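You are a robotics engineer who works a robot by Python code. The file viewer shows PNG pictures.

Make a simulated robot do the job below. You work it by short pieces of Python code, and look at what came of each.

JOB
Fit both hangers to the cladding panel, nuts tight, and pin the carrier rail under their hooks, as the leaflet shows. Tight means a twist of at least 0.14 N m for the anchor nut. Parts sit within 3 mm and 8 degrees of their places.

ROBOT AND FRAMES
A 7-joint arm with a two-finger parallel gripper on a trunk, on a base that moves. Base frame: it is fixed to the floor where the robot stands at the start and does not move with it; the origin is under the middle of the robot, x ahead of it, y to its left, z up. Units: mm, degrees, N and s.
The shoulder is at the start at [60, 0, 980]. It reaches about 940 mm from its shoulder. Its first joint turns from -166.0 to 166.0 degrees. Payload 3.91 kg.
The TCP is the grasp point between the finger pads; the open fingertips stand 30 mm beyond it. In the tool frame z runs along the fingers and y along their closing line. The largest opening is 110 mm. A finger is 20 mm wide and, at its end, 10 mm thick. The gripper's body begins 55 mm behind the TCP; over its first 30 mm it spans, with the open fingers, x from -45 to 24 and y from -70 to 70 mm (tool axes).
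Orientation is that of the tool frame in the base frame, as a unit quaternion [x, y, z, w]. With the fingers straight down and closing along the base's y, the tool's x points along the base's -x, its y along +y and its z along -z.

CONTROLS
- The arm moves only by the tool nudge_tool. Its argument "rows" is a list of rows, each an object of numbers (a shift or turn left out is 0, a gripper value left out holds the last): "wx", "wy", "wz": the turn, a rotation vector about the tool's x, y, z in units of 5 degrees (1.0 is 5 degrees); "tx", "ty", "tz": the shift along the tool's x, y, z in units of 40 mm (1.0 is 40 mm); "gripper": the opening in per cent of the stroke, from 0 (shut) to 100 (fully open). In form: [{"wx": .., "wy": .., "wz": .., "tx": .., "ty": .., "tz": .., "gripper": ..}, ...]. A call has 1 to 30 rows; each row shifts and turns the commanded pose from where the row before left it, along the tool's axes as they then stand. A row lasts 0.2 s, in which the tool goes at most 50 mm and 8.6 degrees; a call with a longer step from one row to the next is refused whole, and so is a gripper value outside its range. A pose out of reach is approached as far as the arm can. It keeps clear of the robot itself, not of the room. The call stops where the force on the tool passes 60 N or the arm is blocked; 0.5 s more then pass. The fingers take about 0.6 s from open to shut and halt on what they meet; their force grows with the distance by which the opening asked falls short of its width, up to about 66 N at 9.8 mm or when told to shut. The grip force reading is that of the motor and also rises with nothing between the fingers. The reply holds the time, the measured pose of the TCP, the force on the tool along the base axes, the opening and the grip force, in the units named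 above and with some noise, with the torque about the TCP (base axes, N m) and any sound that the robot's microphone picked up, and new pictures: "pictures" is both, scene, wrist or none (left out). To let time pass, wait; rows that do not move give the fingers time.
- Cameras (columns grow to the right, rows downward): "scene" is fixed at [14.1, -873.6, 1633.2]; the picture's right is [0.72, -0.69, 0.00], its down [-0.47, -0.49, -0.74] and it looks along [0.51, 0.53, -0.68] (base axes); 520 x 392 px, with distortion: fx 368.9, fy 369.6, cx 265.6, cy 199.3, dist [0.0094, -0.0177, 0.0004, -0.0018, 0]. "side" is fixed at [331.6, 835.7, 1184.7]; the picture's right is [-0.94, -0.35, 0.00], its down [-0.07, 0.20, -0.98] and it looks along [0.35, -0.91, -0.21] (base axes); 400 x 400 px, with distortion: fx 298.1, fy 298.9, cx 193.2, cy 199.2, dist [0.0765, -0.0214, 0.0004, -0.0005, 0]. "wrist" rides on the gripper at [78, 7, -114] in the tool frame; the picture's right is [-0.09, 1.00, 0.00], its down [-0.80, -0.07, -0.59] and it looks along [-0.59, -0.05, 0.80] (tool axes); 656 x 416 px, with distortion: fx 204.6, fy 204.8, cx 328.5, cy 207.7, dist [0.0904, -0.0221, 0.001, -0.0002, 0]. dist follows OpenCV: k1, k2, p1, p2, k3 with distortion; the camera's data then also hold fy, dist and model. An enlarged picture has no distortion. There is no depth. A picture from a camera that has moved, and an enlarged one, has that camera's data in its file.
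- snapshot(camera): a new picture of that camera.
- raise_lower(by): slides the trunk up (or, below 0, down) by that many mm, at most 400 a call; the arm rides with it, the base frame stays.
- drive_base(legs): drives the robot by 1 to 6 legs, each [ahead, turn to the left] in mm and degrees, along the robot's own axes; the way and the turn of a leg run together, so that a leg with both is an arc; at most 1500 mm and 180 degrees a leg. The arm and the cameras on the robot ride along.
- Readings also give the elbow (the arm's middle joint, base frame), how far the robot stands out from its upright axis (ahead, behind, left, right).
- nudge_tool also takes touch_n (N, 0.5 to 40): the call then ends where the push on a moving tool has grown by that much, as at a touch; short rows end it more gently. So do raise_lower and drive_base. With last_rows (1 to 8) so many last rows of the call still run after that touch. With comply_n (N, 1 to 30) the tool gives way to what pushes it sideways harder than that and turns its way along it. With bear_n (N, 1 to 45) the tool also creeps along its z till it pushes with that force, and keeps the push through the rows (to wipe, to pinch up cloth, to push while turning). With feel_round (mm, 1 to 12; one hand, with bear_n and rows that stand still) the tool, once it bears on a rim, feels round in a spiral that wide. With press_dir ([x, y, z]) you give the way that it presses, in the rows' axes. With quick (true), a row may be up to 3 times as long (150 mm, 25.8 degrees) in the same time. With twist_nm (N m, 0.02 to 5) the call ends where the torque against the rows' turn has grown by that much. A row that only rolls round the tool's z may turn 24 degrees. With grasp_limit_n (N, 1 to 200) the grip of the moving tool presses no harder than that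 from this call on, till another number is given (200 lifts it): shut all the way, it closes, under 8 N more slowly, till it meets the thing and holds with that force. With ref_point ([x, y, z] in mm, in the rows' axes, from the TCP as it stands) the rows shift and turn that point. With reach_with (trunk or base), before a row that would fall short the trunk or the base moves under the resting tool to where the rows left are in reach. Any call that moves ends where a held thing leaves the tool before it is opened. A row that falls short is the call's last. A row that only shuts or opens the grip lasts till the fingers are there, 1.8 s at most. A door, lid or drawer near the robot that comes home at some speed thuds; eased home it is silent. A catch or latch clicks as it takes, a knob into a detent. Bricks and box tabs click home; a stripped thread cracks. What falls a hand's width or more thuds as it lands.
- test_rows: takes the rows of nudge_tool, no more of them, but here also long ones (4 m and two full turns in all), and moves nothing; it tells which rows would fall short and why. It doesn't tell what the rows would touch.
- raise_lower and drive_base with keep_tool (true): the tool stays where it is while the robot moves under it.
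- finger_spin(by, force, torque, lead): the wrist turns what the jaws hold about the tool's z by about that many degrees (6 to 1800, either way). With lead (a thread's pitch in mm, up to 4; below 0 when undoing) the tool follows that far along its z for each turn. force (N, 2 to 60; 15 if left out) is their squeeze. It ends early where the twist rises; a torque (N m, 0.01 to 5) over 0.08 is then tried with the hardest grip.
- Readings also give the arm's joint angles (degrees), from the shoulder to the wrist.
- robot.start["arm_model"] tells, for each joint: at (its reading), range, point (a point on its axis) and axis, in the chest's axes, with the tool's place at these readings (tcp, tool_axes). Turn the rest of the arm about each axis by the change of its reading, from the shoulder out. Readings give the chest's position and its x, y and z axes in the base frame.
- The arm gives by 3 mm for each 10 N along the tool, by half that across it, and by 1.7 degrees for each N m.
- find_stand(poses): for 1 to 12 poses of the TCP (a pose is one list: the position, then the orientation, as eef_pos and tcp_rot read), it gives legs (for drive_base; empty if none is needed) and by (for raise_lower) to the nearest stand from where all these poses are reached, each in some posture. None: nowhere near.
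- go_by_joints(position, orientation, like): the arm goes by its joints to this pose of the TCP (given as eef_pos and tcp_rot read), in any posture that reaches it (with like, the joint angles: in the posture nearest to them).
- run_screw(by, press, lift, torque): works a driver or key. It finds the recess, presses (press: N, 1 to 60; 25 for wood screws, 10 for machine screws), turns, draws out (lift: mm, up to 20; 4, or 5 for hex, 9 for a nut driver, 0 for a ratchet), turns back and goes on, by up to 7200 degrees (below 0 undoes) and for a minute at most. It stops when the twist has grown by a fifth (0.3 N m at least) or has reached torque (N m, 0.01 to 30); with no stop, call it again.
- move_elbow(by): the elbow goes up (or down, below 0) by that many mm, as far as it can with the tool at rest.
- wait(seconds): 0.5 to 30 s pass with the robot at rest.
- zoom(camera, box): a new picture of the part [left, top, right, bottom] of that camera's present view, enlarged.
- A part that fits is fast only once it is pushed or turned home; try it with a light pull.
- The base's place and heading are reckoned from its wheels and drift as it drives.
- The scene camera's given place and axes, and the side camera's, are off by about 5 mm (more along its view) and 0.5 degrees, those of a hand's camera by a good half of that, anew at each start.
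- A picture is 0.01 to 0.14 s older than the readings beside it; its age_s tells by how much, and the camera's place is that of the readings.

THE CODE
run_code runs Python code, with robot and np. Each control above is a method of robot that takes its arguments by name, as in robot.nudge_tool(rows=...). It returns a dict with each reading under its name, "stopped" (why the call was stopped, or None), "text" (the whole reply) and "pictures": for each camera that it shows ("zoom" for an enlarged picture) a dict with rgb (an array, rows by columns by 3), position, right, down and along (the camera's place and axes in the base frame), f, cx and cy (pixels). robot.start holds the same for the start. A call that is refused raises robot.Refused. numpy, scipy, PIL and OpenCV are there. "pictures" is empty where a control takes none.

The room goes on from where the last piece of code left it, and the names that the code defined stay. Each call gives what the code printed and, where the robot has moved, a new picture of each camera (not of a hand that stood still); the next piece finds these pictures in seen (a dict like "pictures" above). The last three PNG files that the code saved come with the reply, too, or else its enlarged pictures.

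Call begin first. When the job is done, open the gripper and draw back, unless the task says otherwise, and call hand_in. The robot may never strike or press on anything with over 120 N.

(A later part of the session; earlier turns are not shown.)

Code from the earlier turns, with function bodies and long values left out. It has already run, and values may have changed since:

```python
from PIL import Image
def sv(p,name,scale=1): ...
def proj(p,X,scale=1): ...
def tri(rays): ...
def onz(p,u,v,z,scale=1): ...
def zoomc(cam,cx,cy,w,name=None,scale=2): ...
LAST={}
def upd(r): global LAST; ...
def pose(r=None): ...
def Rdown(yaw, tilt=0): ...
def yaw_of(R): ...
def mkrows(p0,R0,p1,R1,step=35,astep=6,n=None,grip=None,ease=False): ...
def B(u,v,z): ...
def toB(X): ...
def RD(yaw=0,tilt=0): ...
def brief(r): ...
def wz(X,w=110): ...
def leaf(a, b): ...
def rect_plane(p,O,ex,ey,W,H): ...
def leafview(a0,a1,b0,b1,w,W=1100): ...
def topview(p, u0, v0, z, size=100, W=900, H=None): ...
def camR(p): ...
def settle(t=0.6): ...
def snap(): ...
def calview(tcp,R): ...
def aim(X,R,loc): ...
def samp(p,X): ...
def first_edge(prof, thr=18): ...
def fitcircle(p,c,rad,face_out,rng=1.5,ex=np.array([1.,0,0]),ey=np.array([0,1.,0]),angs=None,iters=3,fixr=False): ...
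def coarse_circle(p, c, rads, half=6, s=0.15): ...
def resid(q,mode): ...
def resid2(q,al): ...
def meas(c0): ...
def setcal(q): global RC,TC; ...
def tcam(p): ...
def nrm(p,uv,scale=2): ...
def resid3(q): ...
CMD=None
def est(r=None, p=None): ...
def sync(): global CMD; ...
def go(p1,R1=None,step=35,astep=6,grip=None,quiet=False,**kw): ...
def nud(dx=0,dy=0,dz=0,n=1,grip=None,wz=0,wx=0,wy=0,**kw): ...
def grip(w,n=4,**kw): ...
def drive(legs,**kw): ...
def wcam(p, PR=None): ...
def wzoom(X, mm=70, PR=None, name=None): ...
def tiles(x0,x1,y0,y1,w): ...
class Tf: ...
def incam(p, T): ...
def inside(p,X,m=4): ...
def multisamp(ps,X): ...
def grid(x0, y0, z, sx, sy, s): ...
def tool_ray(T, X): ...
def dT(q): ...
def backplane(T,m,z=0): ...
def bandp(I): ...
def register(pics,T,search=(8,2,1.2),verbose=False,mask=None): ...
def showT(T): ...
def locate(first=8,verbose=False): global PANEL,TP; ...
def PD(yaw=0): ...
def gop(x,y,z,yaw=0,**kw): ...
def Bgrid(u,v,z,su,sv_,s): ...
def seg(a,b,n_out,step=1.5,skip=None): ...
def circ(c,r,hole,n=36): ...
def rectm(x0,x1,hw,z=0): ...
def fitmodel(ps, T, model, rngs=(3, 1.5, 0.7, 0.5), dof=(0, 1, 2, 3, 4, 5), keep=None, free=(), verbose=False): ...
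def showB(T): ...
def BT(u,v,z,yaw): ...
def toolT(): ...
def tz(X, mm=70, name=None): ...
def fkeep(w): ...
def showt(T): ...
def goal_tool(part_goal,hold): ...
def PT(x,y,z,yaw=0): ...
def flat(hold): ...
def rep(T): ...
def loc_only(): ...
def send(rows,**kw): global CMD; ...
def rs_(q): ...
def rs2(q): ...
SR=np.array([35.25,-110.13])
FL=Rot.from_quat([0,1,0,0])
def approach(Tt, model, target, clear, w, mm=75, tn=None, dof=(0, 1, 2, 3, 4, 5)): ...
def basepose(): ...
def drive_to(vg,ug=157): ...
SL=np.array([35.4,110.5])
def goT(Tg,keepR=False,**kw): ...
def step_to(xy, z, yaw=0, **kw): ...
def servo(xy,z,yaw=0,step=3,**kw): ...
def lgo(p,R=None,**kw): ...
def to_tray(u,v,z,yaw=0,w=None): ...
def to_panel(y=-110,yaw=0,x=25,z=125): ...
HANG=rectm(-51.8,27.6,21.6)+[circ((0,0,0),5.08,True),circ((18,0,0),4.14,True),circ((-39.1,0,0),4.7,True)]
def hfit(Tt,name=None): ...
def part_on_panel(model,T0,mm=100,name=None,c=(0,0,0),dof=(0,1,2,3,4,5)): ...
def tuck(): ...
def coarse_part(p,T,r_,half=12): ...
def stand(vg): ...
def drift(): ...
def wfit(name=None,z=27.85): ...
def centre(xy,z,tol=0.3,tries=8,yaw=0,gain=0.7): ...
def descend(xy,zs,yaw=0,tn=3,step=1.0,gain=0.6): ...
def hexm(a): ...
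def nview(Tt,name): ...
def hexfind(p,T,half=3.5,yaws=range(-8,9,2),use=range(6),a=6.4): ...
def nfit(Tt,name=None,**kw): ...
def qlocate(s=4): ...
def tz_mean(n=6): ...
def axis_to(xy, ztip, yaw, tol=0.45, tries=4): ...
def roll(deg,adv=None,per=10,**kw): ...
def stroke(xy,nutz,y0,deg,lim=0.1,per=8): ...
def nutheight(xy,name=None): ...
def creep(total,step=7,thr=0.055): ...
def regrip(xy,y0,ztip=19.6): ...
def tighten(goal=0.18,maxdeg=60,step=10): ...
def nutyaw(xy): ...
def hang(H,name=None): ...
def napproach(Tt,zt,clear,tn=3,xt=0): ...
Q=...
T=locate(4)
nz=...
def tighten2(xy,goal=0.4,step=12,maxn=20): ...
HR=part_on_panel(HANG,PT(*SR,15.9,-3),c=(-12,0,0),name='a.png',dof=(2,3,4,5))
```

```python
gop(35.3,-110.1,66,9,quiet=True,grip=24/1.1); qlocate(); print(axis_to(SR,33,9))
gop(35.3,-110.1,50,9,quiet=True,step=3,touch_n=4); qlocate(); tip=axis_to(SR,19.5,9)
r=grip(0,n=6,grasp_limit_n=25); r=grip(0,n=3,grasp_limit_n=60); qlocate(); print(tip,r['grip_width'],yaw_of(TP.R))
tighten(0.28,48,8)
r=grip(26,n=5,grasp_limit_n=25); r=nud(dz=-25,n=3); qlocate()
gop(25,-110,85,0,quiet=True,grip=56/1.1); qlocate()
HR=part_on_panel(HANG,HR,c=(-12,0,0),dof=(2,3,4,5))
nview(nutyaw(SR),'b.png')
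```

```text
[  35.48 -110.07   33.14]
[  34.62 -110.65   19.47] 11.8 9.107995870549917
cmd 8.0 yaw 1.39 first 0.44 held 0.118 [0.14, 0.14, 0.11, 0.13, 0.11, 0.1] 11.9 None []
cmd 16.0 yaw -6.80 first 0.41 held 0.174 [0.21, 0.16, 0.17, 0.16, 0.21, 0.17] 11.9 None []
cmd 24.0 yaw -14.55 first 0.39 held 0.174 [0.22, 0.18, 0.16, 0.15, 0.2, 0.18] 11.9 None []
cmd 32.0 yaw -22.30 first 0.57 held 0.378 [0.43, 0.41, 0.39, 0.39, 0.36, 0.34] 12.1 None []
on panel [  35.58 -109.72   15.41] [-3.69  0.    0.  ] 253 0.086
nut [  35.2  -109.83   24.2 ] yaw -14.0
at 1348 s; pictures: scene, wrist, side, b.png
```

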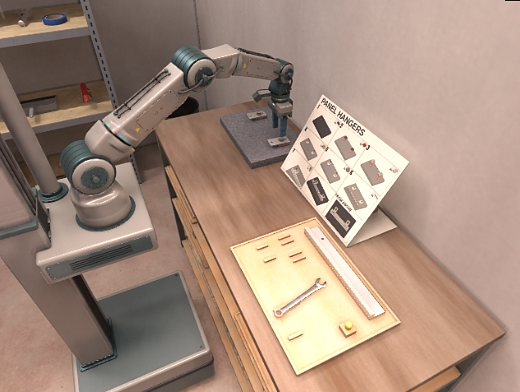

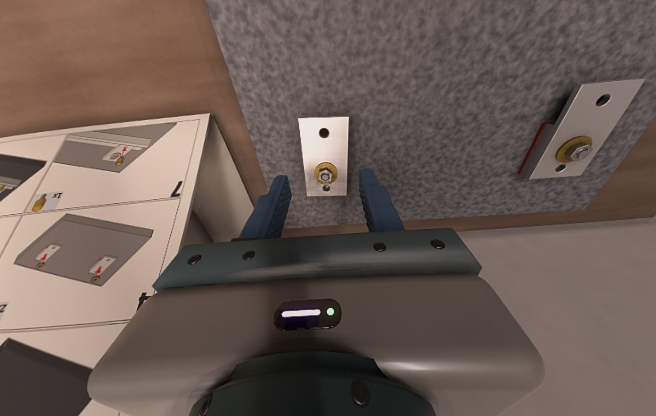

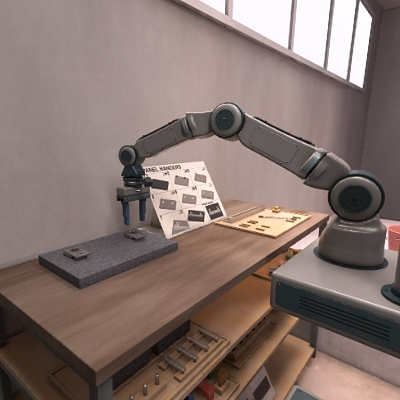

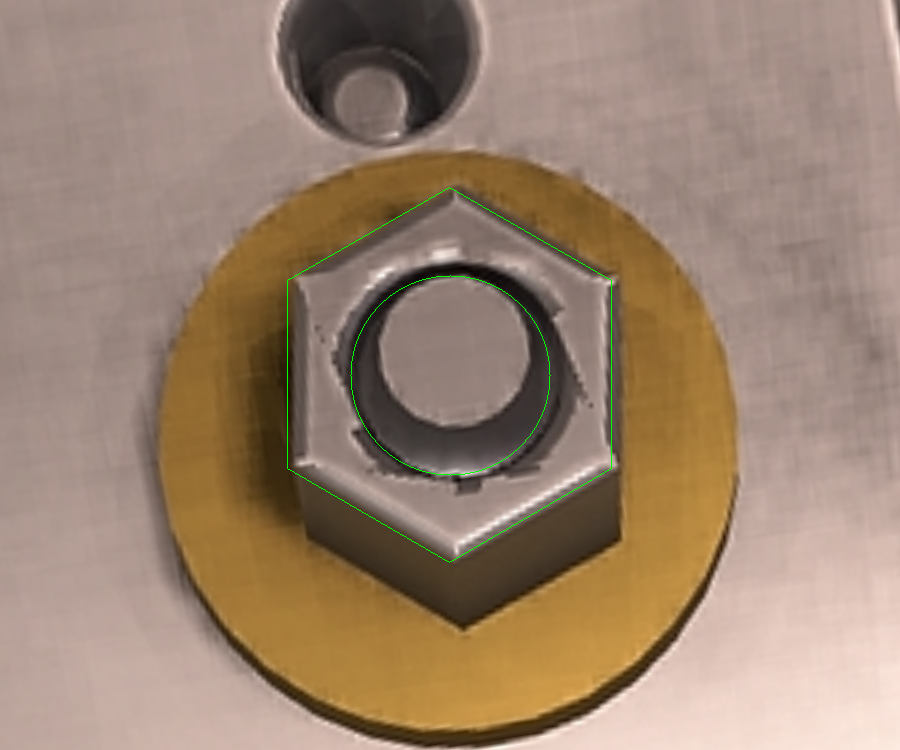

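```python
HR=PT(HR.t[0],HR.t[1],15.9,-3.7)
g=HR([-36,0,0]); gop(g[0],g[1],55,-3.7,quiet=True,step=12); qlocate()
gop(g[0],g[1],39.5,-3.7,quiet=True,step=4,touch_n=4); qlocate(); print(showT(TP))
r=grip(0,n=6,grasp_limit_n=30); r=settle(); brief(r); HR=hang(HR)
for k in range(16):
    yw=HR.R.as_euler('ZYX',degrees=True)[0]; ey=-110.0-HR([-36,0,0])[1]
    if abs(yw)<0.3 and abs(ey)<0.3: break
    r=nud(dy=float(np.clip(ey*0.8,-0.6,0.6)),wz=float(np.clip(yw*0.9,-0.6,0.6)),n=3); settle(1.0); HR=hang(HR)
    if np.linalg.norm(LAST['mean force'])>20: break
r=grip(56,n=6); brief(r); r=nud(dz=-12,n=2); r=nud(dz=-35,n=3); qlocate()
gop(25,-110,85,0,quiet=True); locate()
HR=part_on_panel(HANG,HR,c=(-12,0,0),name='a.png',dof=(2,3,4,5)); print(HR([-39.1,0,0]))
T=nutyaw(SR)
```

```text
pos [  -0.24 -106.89   39.46] yaw -3.77 z-axis [-0.03 -0.61] mrad
t 1354.5 uvz [811.08 243.89 869.4 ] yaw -5.0 z [-0.002, -0.002, -1.0] F [-1.29 -0.82  0.46] T [ 0.03 -0.    0.02] w 43.6 gf 25.9 | stop: None
hanger [  34.92 -109.46] yaw -3.66 pin hole [  -4.1  -106.96] e 0.13 | tool [  -0.05 -107.14   38.19] -3.85 F [-1.09 -0.45  0.06] Tz -0.05
hanger [  34.99 -109.47] yaw -3.34 pin hole [  -4.04 -107.19] e 0.15 | tool [  -0.04 -107.36   38.2 ] -3.48 F [-1.9  -1.42  0.1 ] Tz -0.05
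hanger [  34.95 -109.4 ] yaw -2.66 pin hole [  -4.1  -107.59] e 0.17 | tool [  -0.09 -107.72   38.19] -2.88 F [ 1.24 -2.43 -0.02] Tz -0.09
hanger [  34.96 -109.49] yaw -1.88 pin hole [  -4.11 -108.21] e 0.14 | tool [  -0.09 -108.23   38.21] -2.10 F [-2.1  -0.59  0.39] Tz -0.05
hanger [  35.07 -109.54] yaw -1.47 pin hole [  -4.01 -108.53] e 0.11 | tool [   0.02 -108.48   38.22] -1.69 F [-4.21 -0.98 -0.05] Tz -0.03
hanger [  35.03 -109.63] yaw -0.56 pin hole [  -4.07 -109.25] e 0.15 | tool [  -0.   -109.24   38.2 ] -0.70 F [ 1.76  3.46 -2.11] Tz 0.12
hanger [  34.98 -109.74] yaw 0.40 pin hole [  -4.12 -110.01] e 0.14 | tool [  -0.07 -109.95   38.21] 0.21 F [ 1.17  3.79 -1.7 ] Tz 0.08
hanger [  34.97 -109.82] yaw 0.10 pin hole [  -4.13 -109.89] e 0.13 | tool [  -0.07 -109.79   38.23] -0.12 F [-0.    2.67 -1.64] Tz 0.16
t 1374.1 uvz [809.94 241.93 869.1 ] yaw -1.7 z [-0.004, -0.001, -1.0] F [ 0.19  0.52 -1.38] T [ 0.03 -0.    0.01] w 55.7 gf 0.1 | stop: None
tool in panel: pos [  25.45 -109.49   84.68] yaw -0.13 z-axis [4.02 2.53] mrad n 357 e 0.012 | corr [ 0.45  0.51 -0.32]
on panel [  35.62 -110.06   15.49] [-0.23  0.    0.  ] 254 0.096
[  -3.48 -109.91   15.49]
nut [  35.2  -109.83   24.2 ] yaw -12.5
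at 1378 s; pictures: scene, wrist, side, a.png
```

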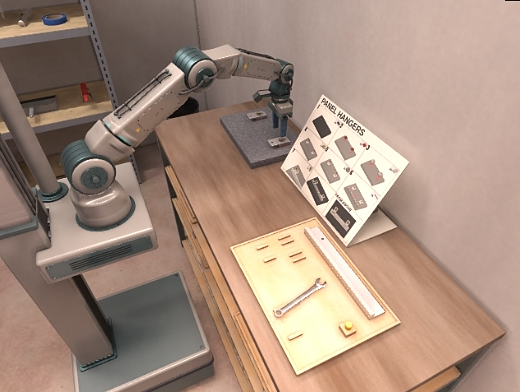

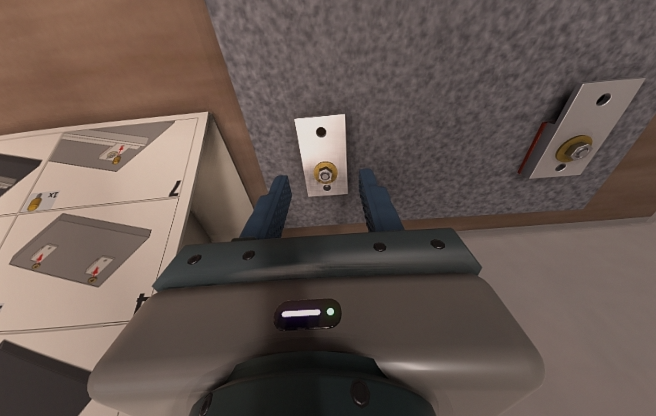

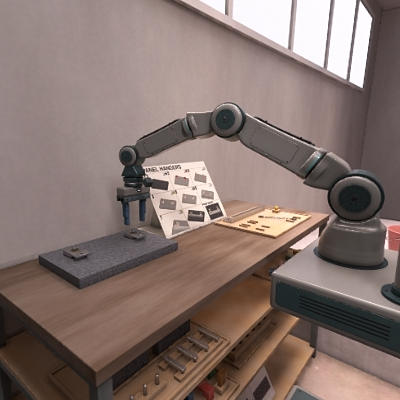

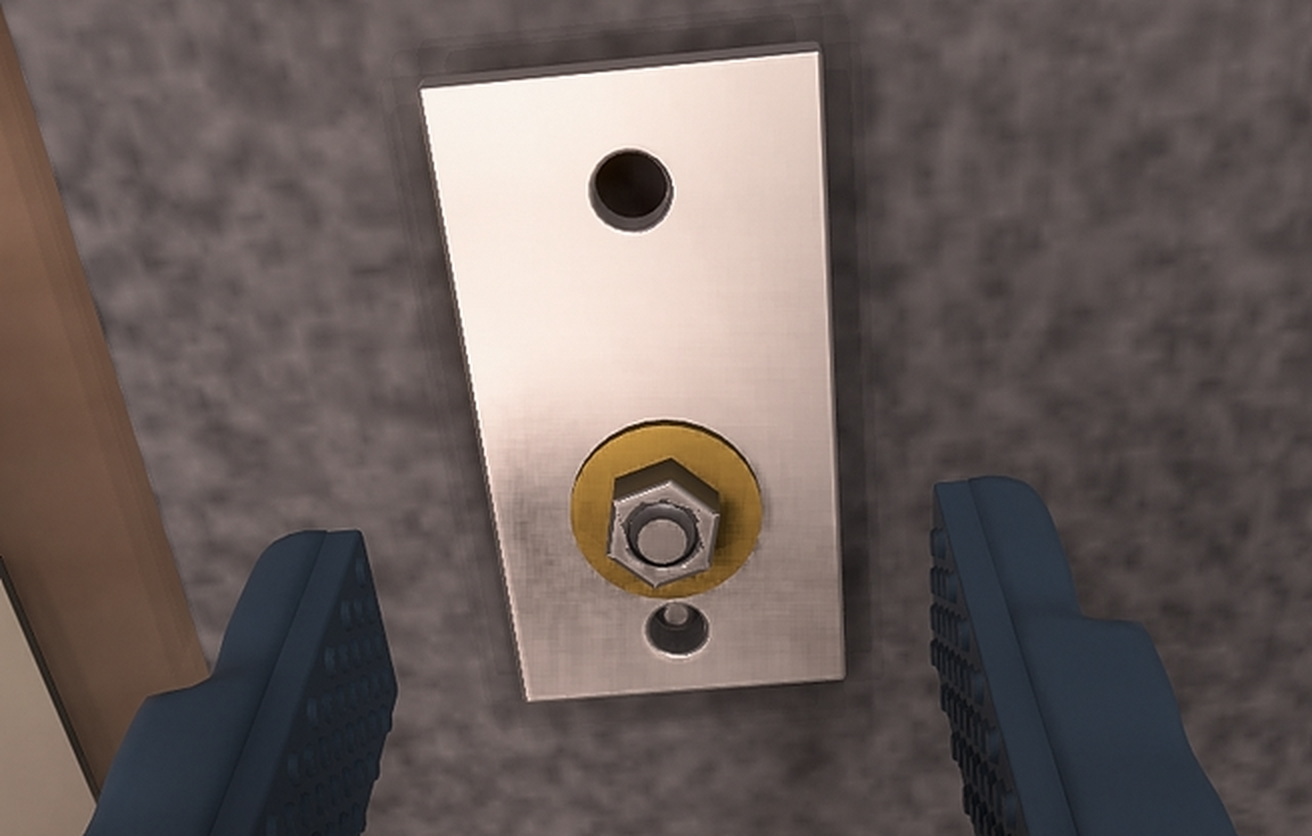

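```python
import inspect
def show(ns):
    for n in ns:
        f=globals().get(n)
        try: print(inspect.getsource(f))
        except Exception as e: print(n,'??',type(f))
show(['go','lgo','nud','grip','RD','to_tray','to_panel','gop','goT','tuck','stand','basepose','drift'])
```

```text
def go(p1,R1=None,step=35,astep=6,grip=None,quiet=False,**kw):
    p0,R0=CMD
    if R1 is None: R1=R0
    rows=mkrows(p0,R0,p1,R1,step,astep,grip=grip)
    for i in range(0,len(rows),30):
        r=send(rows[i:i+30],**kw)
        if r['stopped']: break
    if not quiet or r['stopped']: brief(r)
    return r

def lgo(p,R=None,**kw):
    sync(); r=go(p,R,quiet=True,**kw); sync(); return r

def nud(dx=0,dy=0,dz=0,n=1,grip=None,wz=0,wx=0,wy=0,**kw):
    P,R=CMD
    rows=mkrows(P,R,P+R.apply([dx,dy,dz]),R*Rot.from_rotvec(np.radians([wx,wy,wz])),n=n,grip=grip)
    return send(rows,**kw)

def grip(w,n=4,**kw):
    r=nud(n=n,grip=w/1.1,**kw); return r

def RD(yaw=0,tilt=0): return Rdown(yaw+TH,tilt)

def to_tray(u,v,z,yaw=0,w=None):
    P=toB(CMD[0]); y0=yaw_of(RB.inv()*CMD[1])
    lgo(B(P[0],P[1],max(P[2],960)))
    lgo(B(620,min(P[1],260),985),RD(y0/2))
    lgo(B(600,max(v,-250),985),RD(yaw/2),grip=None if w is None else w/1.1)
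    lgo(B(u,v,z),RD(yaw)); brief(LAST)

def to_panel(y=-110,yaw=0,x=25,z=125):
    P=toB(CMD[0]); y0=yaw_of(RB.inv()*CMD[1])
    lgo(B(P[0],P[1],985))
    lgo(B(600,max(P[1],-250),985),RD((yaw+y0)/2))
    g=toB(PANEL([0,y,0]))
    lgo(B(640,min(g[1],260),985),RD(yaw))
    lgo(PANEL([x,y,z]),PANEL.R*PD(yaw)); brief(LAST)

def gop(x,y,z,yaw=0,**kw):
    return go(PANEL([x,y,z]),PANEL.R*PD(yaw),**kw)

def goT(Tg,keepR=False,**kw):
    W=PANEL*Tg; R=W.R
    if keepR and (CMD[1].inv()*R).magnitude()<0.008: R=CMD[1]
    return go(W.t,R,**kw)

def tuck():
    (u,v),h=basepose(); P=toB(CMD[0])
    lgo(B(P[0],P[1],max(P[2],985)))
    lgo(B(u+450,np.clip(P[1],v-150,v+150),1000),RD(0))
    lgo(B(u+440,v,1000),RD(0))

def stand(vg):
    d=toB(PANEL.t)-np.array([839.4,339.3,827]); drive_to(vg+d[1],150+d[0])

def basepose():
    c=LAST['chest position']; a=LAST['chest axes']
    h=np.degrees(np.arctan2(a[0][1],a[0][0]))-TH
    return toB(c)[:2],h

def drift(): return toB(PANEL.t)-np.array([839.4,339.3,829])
at 1378 s; pictures: none, as the robot has not moved
```

```python
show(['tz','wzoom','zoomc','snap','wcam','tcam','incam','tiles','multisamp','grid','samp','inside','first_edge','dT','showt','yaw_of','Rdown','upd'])
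print(FL.as_matrix() if hasattr(FL,'as_matrix') else FL); print(LAST['text'])
```

```text
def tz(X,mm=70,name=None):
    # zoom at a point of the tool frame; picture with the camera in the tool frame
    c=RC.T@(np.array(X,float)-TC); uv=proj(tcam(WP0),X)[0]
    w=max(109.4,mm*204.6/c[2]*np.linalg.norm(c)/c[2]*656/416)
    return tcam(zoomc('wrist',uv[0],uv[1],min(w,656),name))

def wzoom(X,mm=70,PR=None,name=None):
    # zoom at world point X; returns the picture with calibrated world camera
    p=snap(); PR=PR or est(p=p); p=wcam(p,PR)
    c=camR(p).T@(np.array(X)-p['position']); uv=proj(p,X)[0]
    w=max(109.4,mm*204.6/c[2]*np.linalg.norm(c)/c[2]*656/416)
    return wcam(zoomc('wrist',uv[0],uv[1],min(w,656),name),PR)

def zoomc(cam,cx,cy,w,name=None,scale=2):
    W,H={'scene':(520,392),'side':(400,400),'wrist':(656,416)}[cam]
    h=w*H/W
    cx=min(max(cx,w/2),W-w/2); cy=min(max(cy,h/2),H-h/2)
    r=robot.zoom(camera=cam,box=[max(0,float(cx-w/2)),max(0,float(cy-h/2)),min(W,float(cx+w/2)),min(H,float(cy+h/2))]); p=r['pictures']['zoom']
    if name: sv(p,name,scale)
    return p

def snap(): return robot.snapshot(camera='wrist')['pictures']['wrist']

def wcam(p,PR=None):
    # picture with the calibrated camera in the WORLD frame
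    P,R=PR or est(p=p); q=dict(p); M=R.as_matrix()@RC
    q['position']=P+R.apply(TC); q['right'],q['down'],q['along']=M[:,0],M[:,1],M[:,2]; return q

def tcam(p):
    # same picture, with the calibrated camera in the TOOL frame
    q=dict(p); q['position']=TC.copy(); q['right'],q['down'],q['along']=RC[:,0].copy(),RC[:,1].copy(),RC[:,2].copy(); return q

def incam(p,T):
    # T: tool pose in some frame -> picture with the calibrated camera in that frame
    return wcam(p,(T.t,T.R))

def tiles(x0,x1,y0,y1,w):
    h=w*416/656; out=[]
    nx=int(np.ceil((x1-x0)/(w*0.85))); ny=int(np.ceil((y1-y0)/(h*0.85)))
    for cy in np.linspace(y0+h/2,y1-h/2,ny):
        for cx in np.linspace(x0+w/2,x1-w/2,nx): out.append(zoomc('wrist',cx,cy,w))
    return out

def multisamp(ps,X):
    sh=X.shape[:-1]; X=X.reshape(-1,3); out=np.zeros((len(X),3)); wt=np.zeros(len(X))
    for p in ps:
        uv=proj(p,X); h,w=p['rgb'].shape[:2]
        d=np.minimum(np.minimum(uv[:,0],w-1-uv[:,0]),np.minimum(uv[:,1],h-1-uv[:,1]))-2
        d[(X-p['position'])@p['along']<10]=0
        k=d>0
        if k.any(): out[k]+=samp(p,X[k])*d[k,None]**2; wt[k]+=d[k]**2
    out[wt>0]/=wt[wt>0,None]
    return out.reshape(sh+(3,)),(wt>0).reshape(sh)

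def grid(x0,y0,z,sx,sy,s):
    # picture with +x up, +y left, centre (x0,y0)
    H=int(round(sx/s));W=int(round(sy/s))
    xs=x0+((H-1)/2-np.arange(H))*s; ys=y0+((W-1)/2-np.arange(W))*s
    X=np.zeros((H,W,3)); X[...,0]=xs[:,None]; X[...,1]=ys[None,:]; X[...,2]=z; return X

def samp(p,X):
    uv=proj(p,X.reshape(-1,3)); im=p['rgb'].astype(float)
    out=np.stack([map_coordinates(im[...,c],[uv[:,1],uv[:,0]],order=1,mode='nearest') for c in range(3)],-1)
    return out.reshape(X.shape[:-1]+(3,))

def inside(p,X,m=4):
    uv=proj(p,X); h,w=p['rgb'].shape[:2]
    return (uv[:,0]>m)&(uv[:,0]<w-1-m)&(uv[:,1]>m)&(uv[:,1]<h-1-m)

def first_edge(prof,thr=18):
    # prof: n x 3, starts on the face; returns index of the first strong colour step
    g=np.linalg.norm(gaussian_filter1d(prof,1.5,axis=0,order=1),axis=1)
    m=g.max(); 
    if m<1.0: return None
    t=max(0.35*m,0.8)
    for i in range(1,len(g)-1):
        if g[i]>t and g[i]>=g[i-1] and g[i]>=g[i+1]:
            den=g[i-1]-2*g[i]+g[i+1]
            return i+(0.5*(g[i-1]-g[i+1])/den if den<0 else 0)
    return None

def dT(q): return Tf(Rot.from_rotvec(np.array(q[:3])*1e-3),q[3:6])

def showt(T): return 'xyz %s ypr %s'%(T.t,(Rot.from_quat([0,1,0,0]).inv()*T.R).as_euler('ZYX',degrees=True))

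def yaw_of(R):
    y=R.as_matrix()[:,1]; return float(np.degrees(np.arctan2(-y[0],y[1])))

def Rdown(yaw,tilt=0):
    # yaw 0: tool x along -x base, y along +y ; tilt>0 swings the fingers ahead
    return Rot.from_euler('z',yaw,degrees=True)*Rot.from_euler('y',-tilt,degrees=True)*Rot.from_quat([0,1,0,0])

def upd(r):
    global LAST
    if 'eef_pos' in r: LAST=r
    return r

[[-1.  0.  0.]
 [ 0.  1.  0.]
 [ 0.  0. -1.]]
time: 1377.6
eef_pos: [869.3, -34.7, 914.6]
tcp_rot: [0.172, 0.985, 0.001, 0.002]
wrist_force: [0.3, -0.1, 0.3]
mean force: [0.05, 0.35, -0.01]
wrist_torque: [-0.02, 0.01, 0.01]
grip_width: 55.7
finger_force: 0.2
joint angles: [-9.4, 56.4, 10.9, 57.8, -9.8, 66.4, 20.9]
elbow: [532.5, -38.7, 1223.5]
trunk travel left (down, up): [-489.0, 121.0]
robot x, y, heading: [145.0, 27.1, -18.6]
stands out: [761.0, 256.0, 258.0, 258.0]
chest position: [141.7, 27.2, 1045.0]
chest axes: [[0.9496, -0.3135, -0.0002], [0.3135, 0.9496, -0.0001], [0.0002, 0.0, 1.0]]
at 1378 s; pictures: none, as the robot has not moved
```

```python
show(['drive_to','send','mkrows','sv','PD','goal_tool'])
r=robot.snapshot(camera='scene'); p=r['pictures']['scene']; sv(p,'a.png',2)
r=robot.snapshot(camera='side'); p2=r['pictures']['side']; sv(p2,'b.png',2)
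sv(snap(),'c.png',2)
print(drift(),basepose())
```

```text
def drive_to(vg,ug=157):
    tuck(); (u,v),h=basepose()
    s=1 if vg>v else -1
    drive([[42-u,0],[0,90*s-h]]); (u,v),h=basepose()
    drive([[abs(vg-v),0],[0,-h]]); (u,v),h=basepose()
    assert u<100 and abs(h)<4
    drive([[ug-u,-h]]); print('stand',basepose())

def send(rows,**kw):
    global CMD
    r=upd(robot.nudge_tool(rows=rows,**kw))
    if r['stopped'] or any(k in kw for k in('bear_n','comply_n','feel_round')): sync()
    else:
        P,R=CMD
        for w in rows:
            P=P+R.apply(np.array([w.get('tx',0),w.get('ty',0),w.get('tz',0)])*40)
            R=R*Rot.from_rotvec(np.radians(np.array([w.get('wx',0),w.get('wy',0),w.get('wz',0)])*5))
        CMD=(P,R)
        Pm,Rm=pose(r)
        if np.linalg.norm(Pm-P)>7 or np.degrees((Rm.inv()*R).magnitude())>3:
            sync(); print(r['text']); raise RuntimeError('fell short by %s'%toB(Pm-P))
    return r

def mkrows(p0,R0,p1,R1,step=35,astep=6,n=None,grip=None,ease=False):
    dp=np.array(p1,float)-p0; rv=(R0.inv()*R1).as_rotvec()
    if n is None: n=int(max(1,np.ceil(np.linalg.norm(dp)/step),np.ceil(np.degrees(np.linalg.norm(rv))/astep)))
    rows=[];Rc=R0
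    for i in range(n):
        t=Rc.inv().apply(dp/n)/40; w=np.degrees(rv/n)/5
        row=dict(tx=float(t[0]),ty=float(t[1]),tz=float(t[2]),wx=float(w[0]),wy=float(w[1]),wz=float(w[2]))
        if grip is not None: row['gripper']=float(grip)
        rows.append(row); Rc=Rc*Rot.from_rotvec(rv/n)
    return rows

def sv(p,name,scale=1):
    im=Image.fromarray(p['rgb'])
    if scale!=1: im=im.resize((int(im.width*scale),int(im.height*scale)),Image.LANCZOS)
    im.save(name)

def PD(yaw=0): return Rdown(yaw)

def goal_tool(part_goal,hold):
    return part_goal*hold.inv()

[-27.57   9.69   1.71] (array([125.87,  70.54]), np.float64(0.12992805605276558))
at 1378 s; pictures: a.png, b.png, c.png
```

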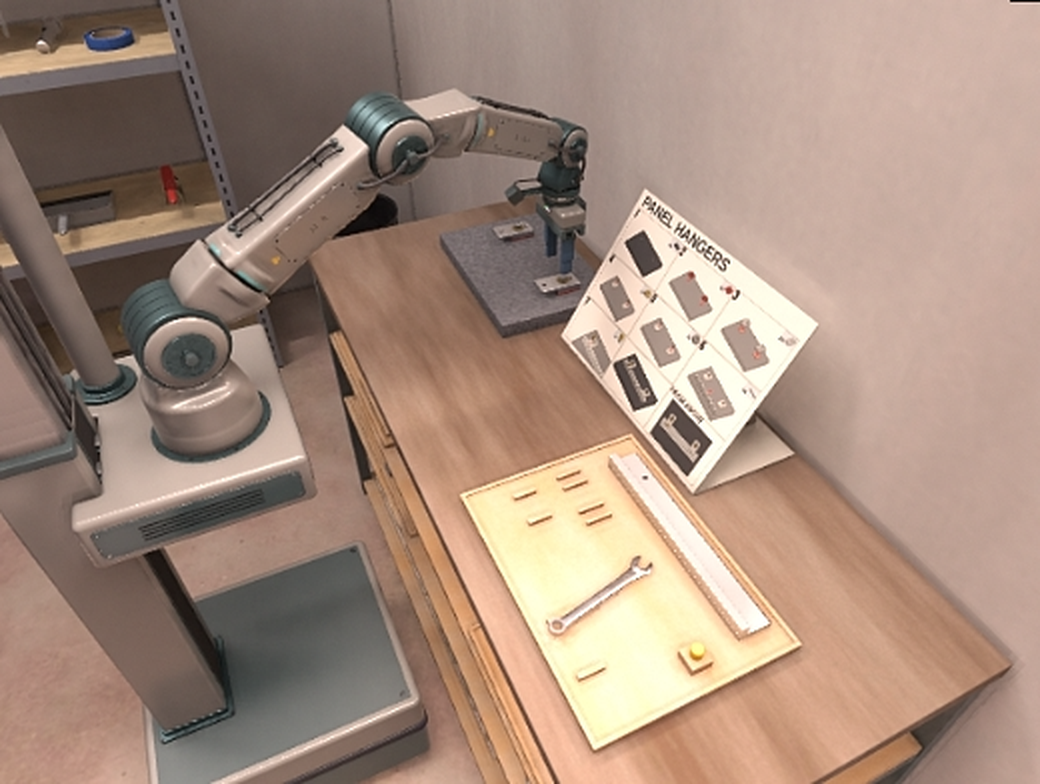

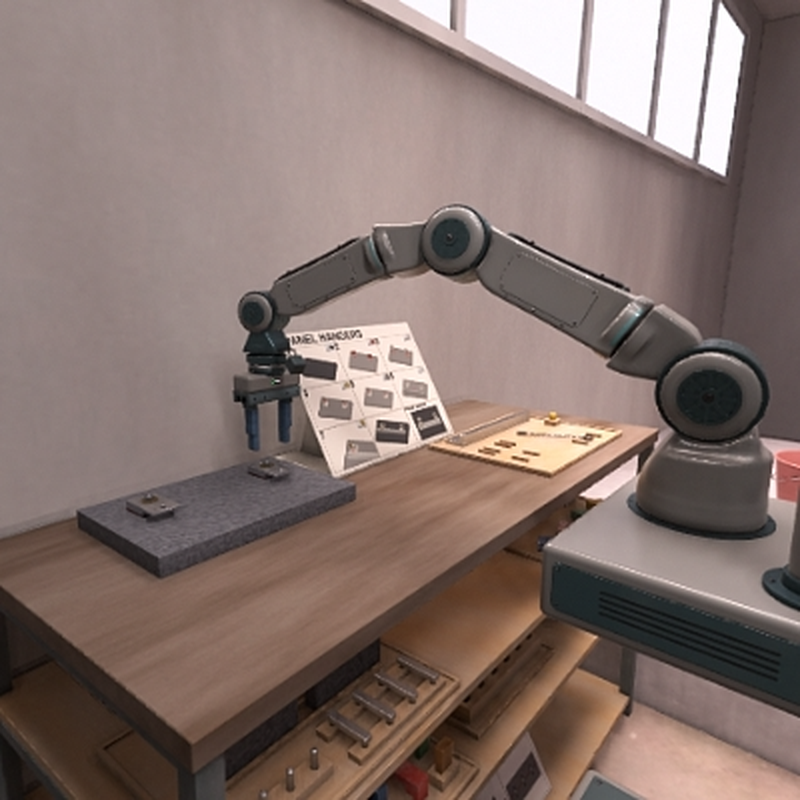

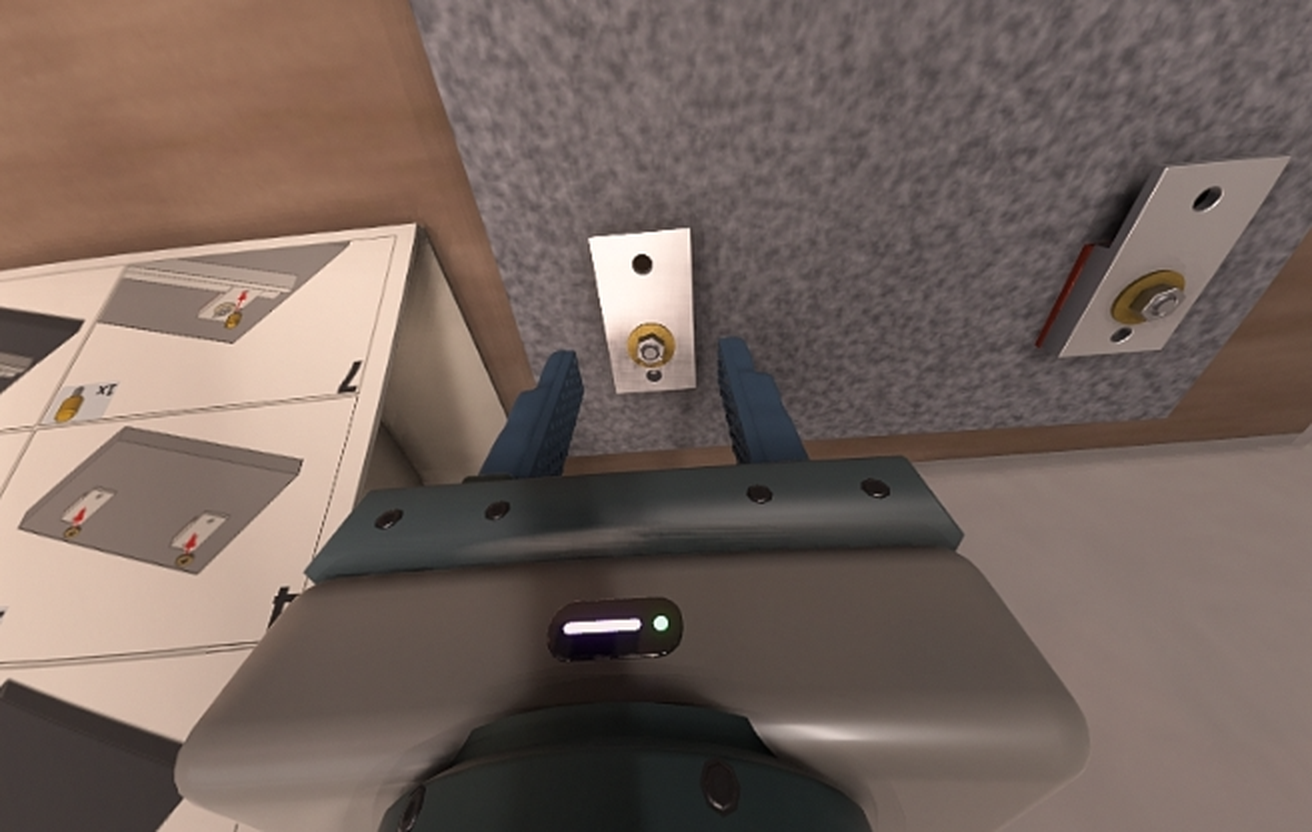

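```python
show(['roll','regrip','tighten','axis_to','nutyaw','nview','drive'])
print(TP.t,yaw_of(TP.R),SR,SL)
```

```text
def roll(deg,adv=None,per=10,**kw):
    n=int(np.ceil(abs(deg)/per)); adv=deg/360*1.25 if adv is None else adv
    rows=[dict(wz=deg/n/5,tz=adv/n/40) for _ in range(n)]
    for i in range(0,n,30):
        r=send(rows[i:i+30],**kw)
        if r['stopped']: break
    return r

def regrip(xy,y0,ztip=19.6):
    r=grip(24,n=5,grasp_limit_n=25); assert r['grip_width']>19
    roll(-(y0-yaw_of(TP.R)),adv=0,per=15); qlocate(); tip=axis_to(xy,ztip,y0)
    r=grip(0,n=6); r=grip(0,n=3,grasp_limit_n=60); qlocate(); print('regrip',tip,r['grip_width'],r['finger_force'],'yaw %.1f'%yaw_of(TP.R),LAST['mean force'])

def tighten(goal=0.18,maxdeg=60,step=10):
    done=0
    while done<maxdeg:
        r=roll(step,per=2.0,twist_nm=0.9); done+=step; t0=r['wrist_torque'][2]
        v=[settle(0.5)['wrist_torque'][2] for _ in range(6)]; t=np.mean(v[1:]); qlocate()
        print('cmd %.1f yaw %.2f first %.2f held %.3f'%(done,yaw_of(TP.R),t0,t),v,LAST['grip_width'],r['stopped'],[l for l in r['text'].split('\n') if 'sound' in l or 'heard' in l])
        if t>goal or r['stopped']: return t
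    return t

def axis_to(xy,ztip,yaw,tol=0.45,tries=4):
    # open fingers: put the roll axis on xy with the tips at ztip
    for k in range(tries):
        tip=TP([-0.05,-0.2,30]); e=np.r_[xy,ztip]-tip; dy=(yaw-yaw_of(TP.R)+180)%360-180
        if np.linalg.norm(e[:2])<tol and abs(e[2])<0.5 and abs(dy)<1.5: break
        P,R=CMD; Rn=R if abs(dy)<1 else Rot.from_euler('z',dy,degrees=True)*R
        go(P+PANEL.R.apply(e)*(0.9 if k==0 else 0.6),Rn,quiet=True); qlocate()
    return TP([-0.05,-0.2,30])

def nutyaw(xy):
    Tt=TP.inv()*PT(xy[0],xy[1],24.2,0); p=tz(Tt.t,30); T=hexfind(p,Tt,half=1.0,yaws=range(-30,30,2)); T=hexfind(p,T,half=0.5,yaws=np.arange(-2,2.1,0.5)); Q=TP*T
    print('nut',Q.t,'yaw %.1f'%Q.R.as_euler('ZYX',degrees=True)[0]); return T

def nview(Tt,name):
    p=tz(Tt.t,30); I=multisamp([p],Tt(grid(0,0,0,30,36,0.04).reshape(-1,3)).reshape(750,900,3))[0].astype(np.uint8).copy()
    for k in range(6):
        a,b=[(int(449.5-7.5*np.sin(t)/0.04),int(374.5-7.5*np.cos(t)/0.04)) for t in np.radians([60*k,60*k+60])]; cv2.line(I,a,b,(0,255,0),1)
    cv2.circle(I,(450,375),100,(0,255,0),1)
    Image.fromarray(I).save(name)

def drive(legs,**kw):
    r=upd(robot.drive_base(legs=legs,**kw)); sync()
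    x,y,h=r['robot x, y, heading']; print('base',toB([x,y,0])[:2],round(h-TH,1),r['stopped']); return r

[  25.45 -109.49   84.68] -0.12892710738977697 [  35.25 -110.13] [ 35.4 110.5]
at 1378 s; pictures: none, as the robot has not moved
```

```python
qlocate(); grip(24,n=5,grasp_limit_n=25)
gop(35.25,-110.13,62,-13,quiet=True); qlocate()
print(axis_to(SR,30,-13)); T=nutyaw(SR); nview(T,'a.png')
print(axis_to(SR,19.6,-13),yaw_of(TP.R),LAST['mean force'])
tz([0,0,30],60,'b.png')
```

```text
[  35.23 -110.49   29.94]
nut [  35.4  -110.08   24.2 ] yaw -14.0
[  35.5  -110.14   19.74] -12.900855576005078 [-0.2, -0.02, 0.11]
at 1390 s; pictures: scene, wrist, side, a.png, b.png
```

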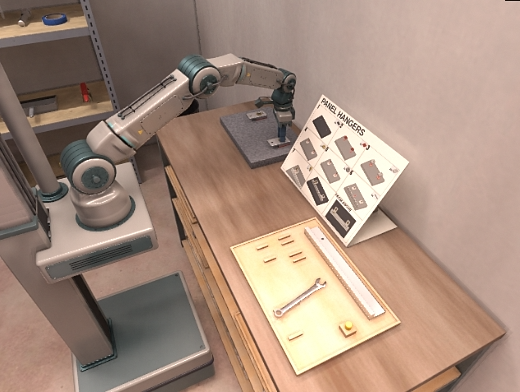

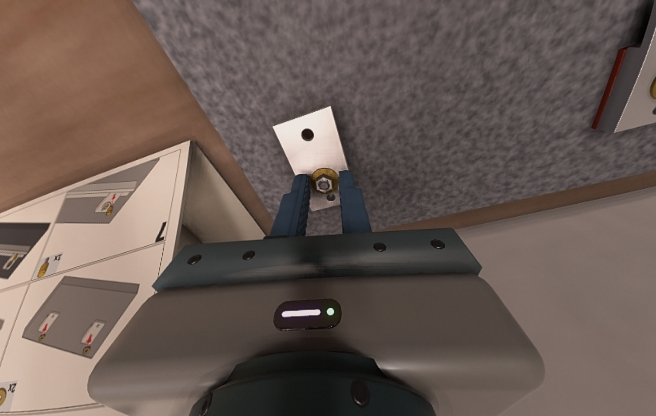

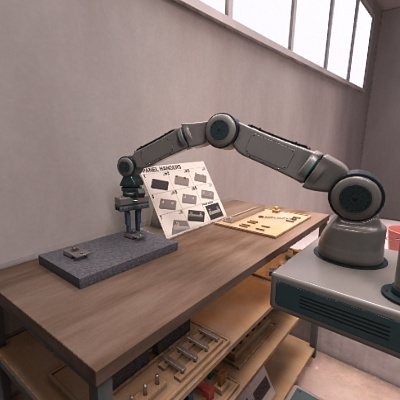

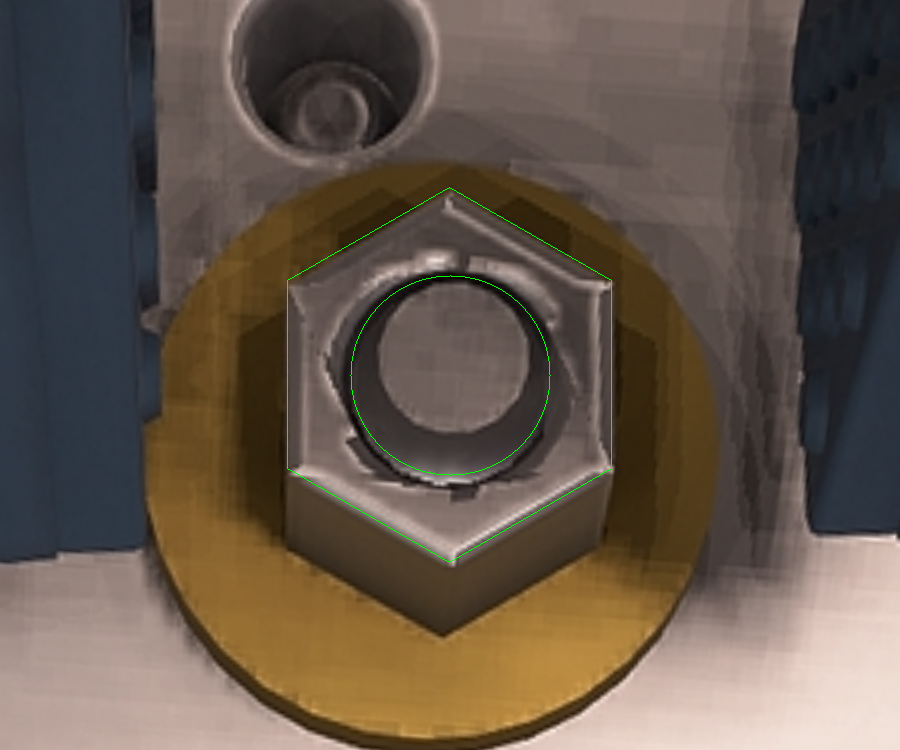

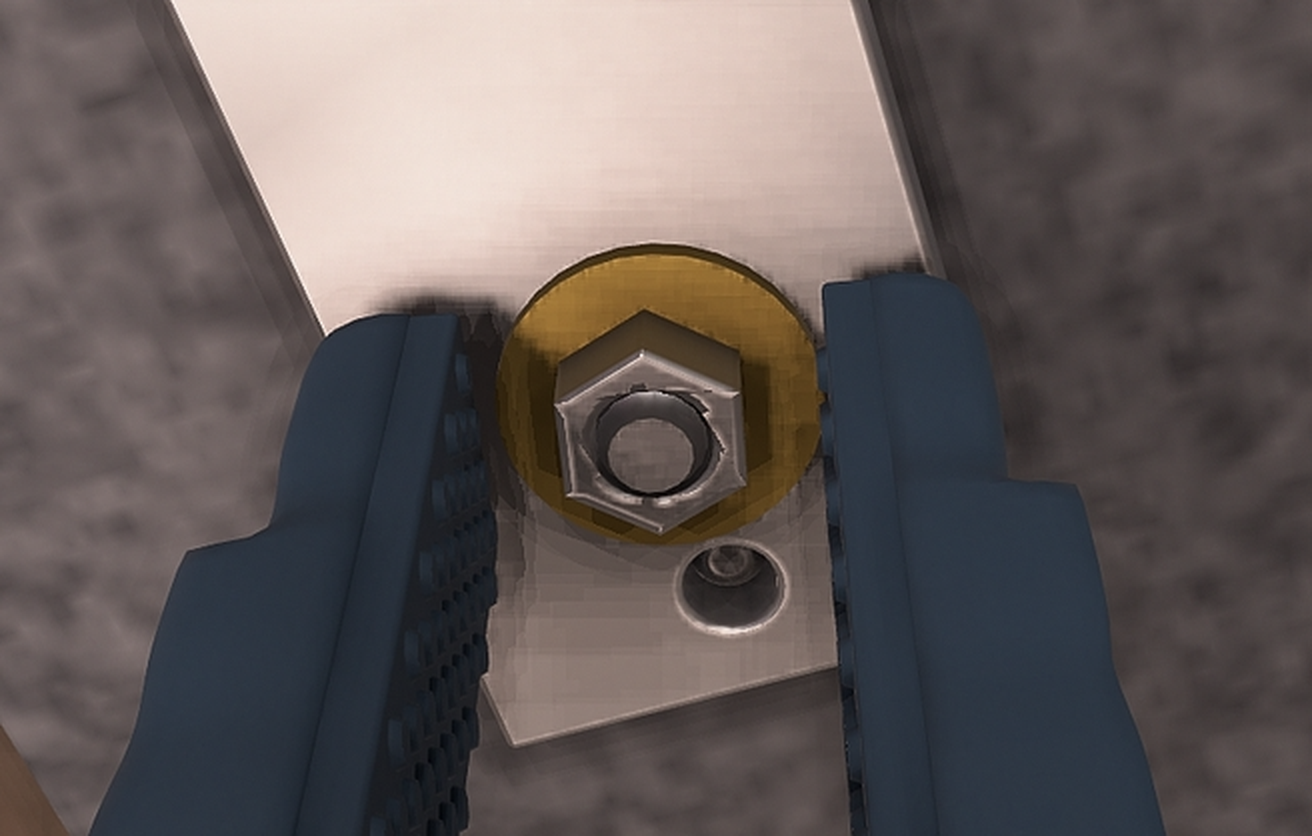

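```python
P,R=CMD; go(P+[0,0,45],quiet=True); grip(45); 
D=drift()[:2]; print(D)
P=toB(CMD[0]); lgo(B(P[0],P[1],985),RD(0)); lgo(B(640,200,1000),RD(0)); 
lgo(B(640+D[0],-90+D[1],1000),RD(0,40)); brief(LAST); settle(0.6)
sv(snap(),'a.png',2)
```

```text
[-26.82  11.35]
t 1397.0 uvz [616.5  -79.46 998.9 ] yaw 0.3 z [0.644, 0.008, -0.765] F [ 0.51  0.06 -0.3 ] T [0.01 0.01 0.  ] w 44.8 gf 0.2 | stop: None
at 1398 s; pictures: scene, wrist, side, a.png
```

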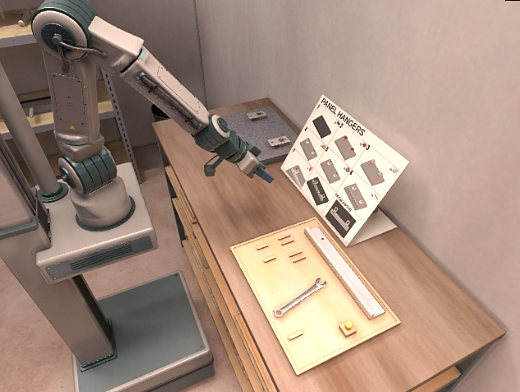

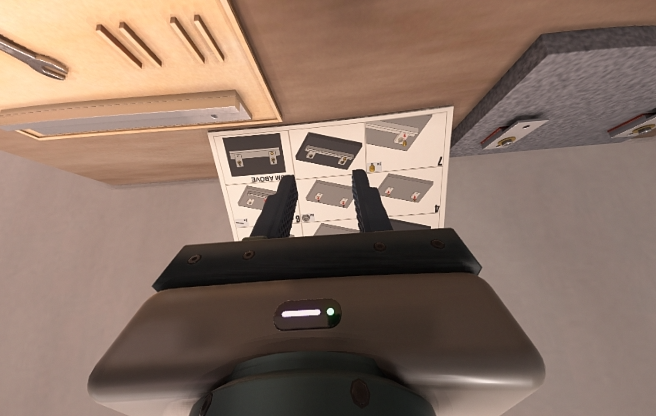

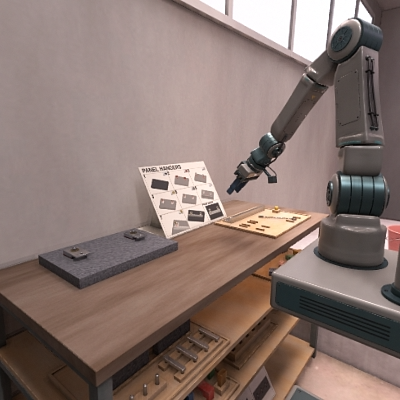

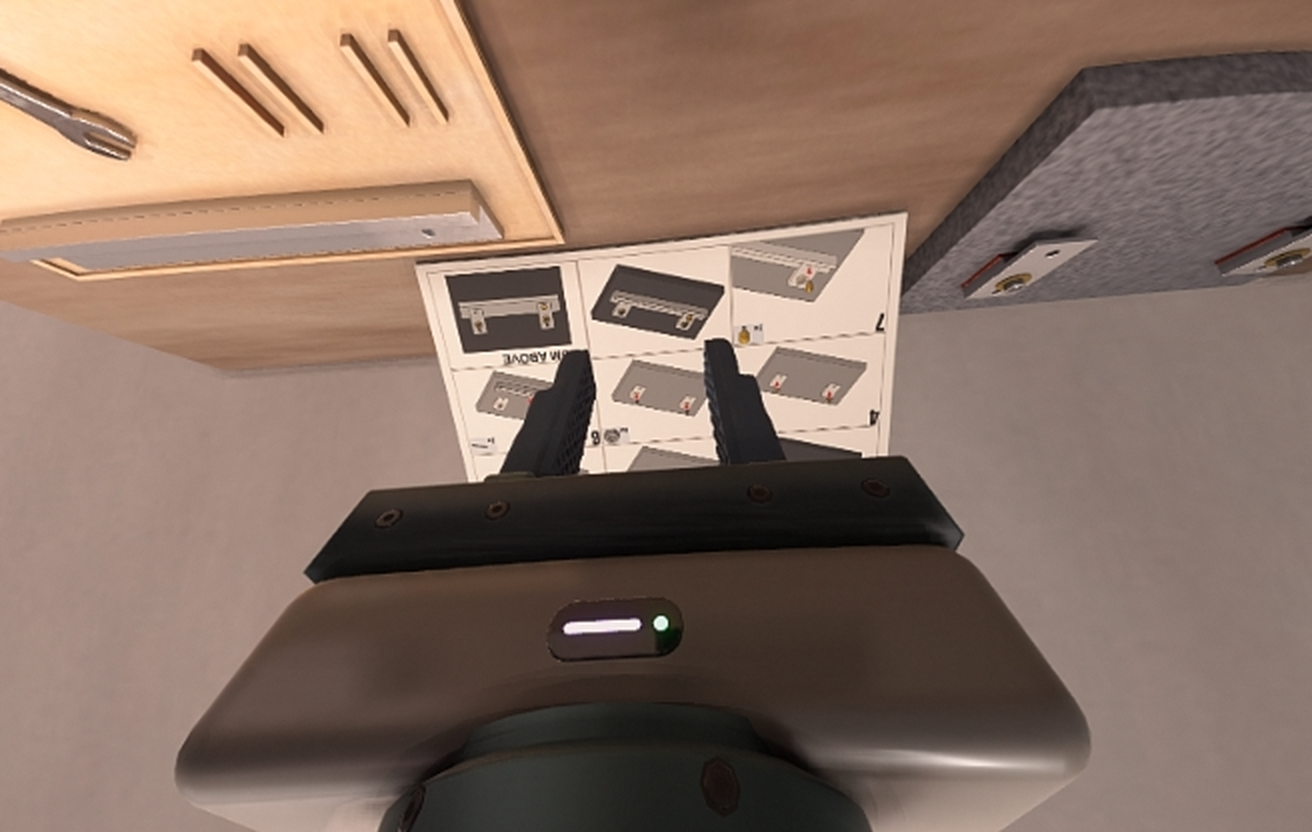

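```python
def zrot(cx,cy,w,name):
    p=zoomc('wrist',cx,cy,w); Image.fromarray(p['rgb'][::-1,::-1]).resize((1312,832),Image.LANCZOS).save(name)
zrot(255,156,110,'a.png'); zrot(330,152,110,'b.png'); zrot(403,143,110,'c.png')
```

```text
at 1398 s; pictures: a.png, b.png, c.png
```

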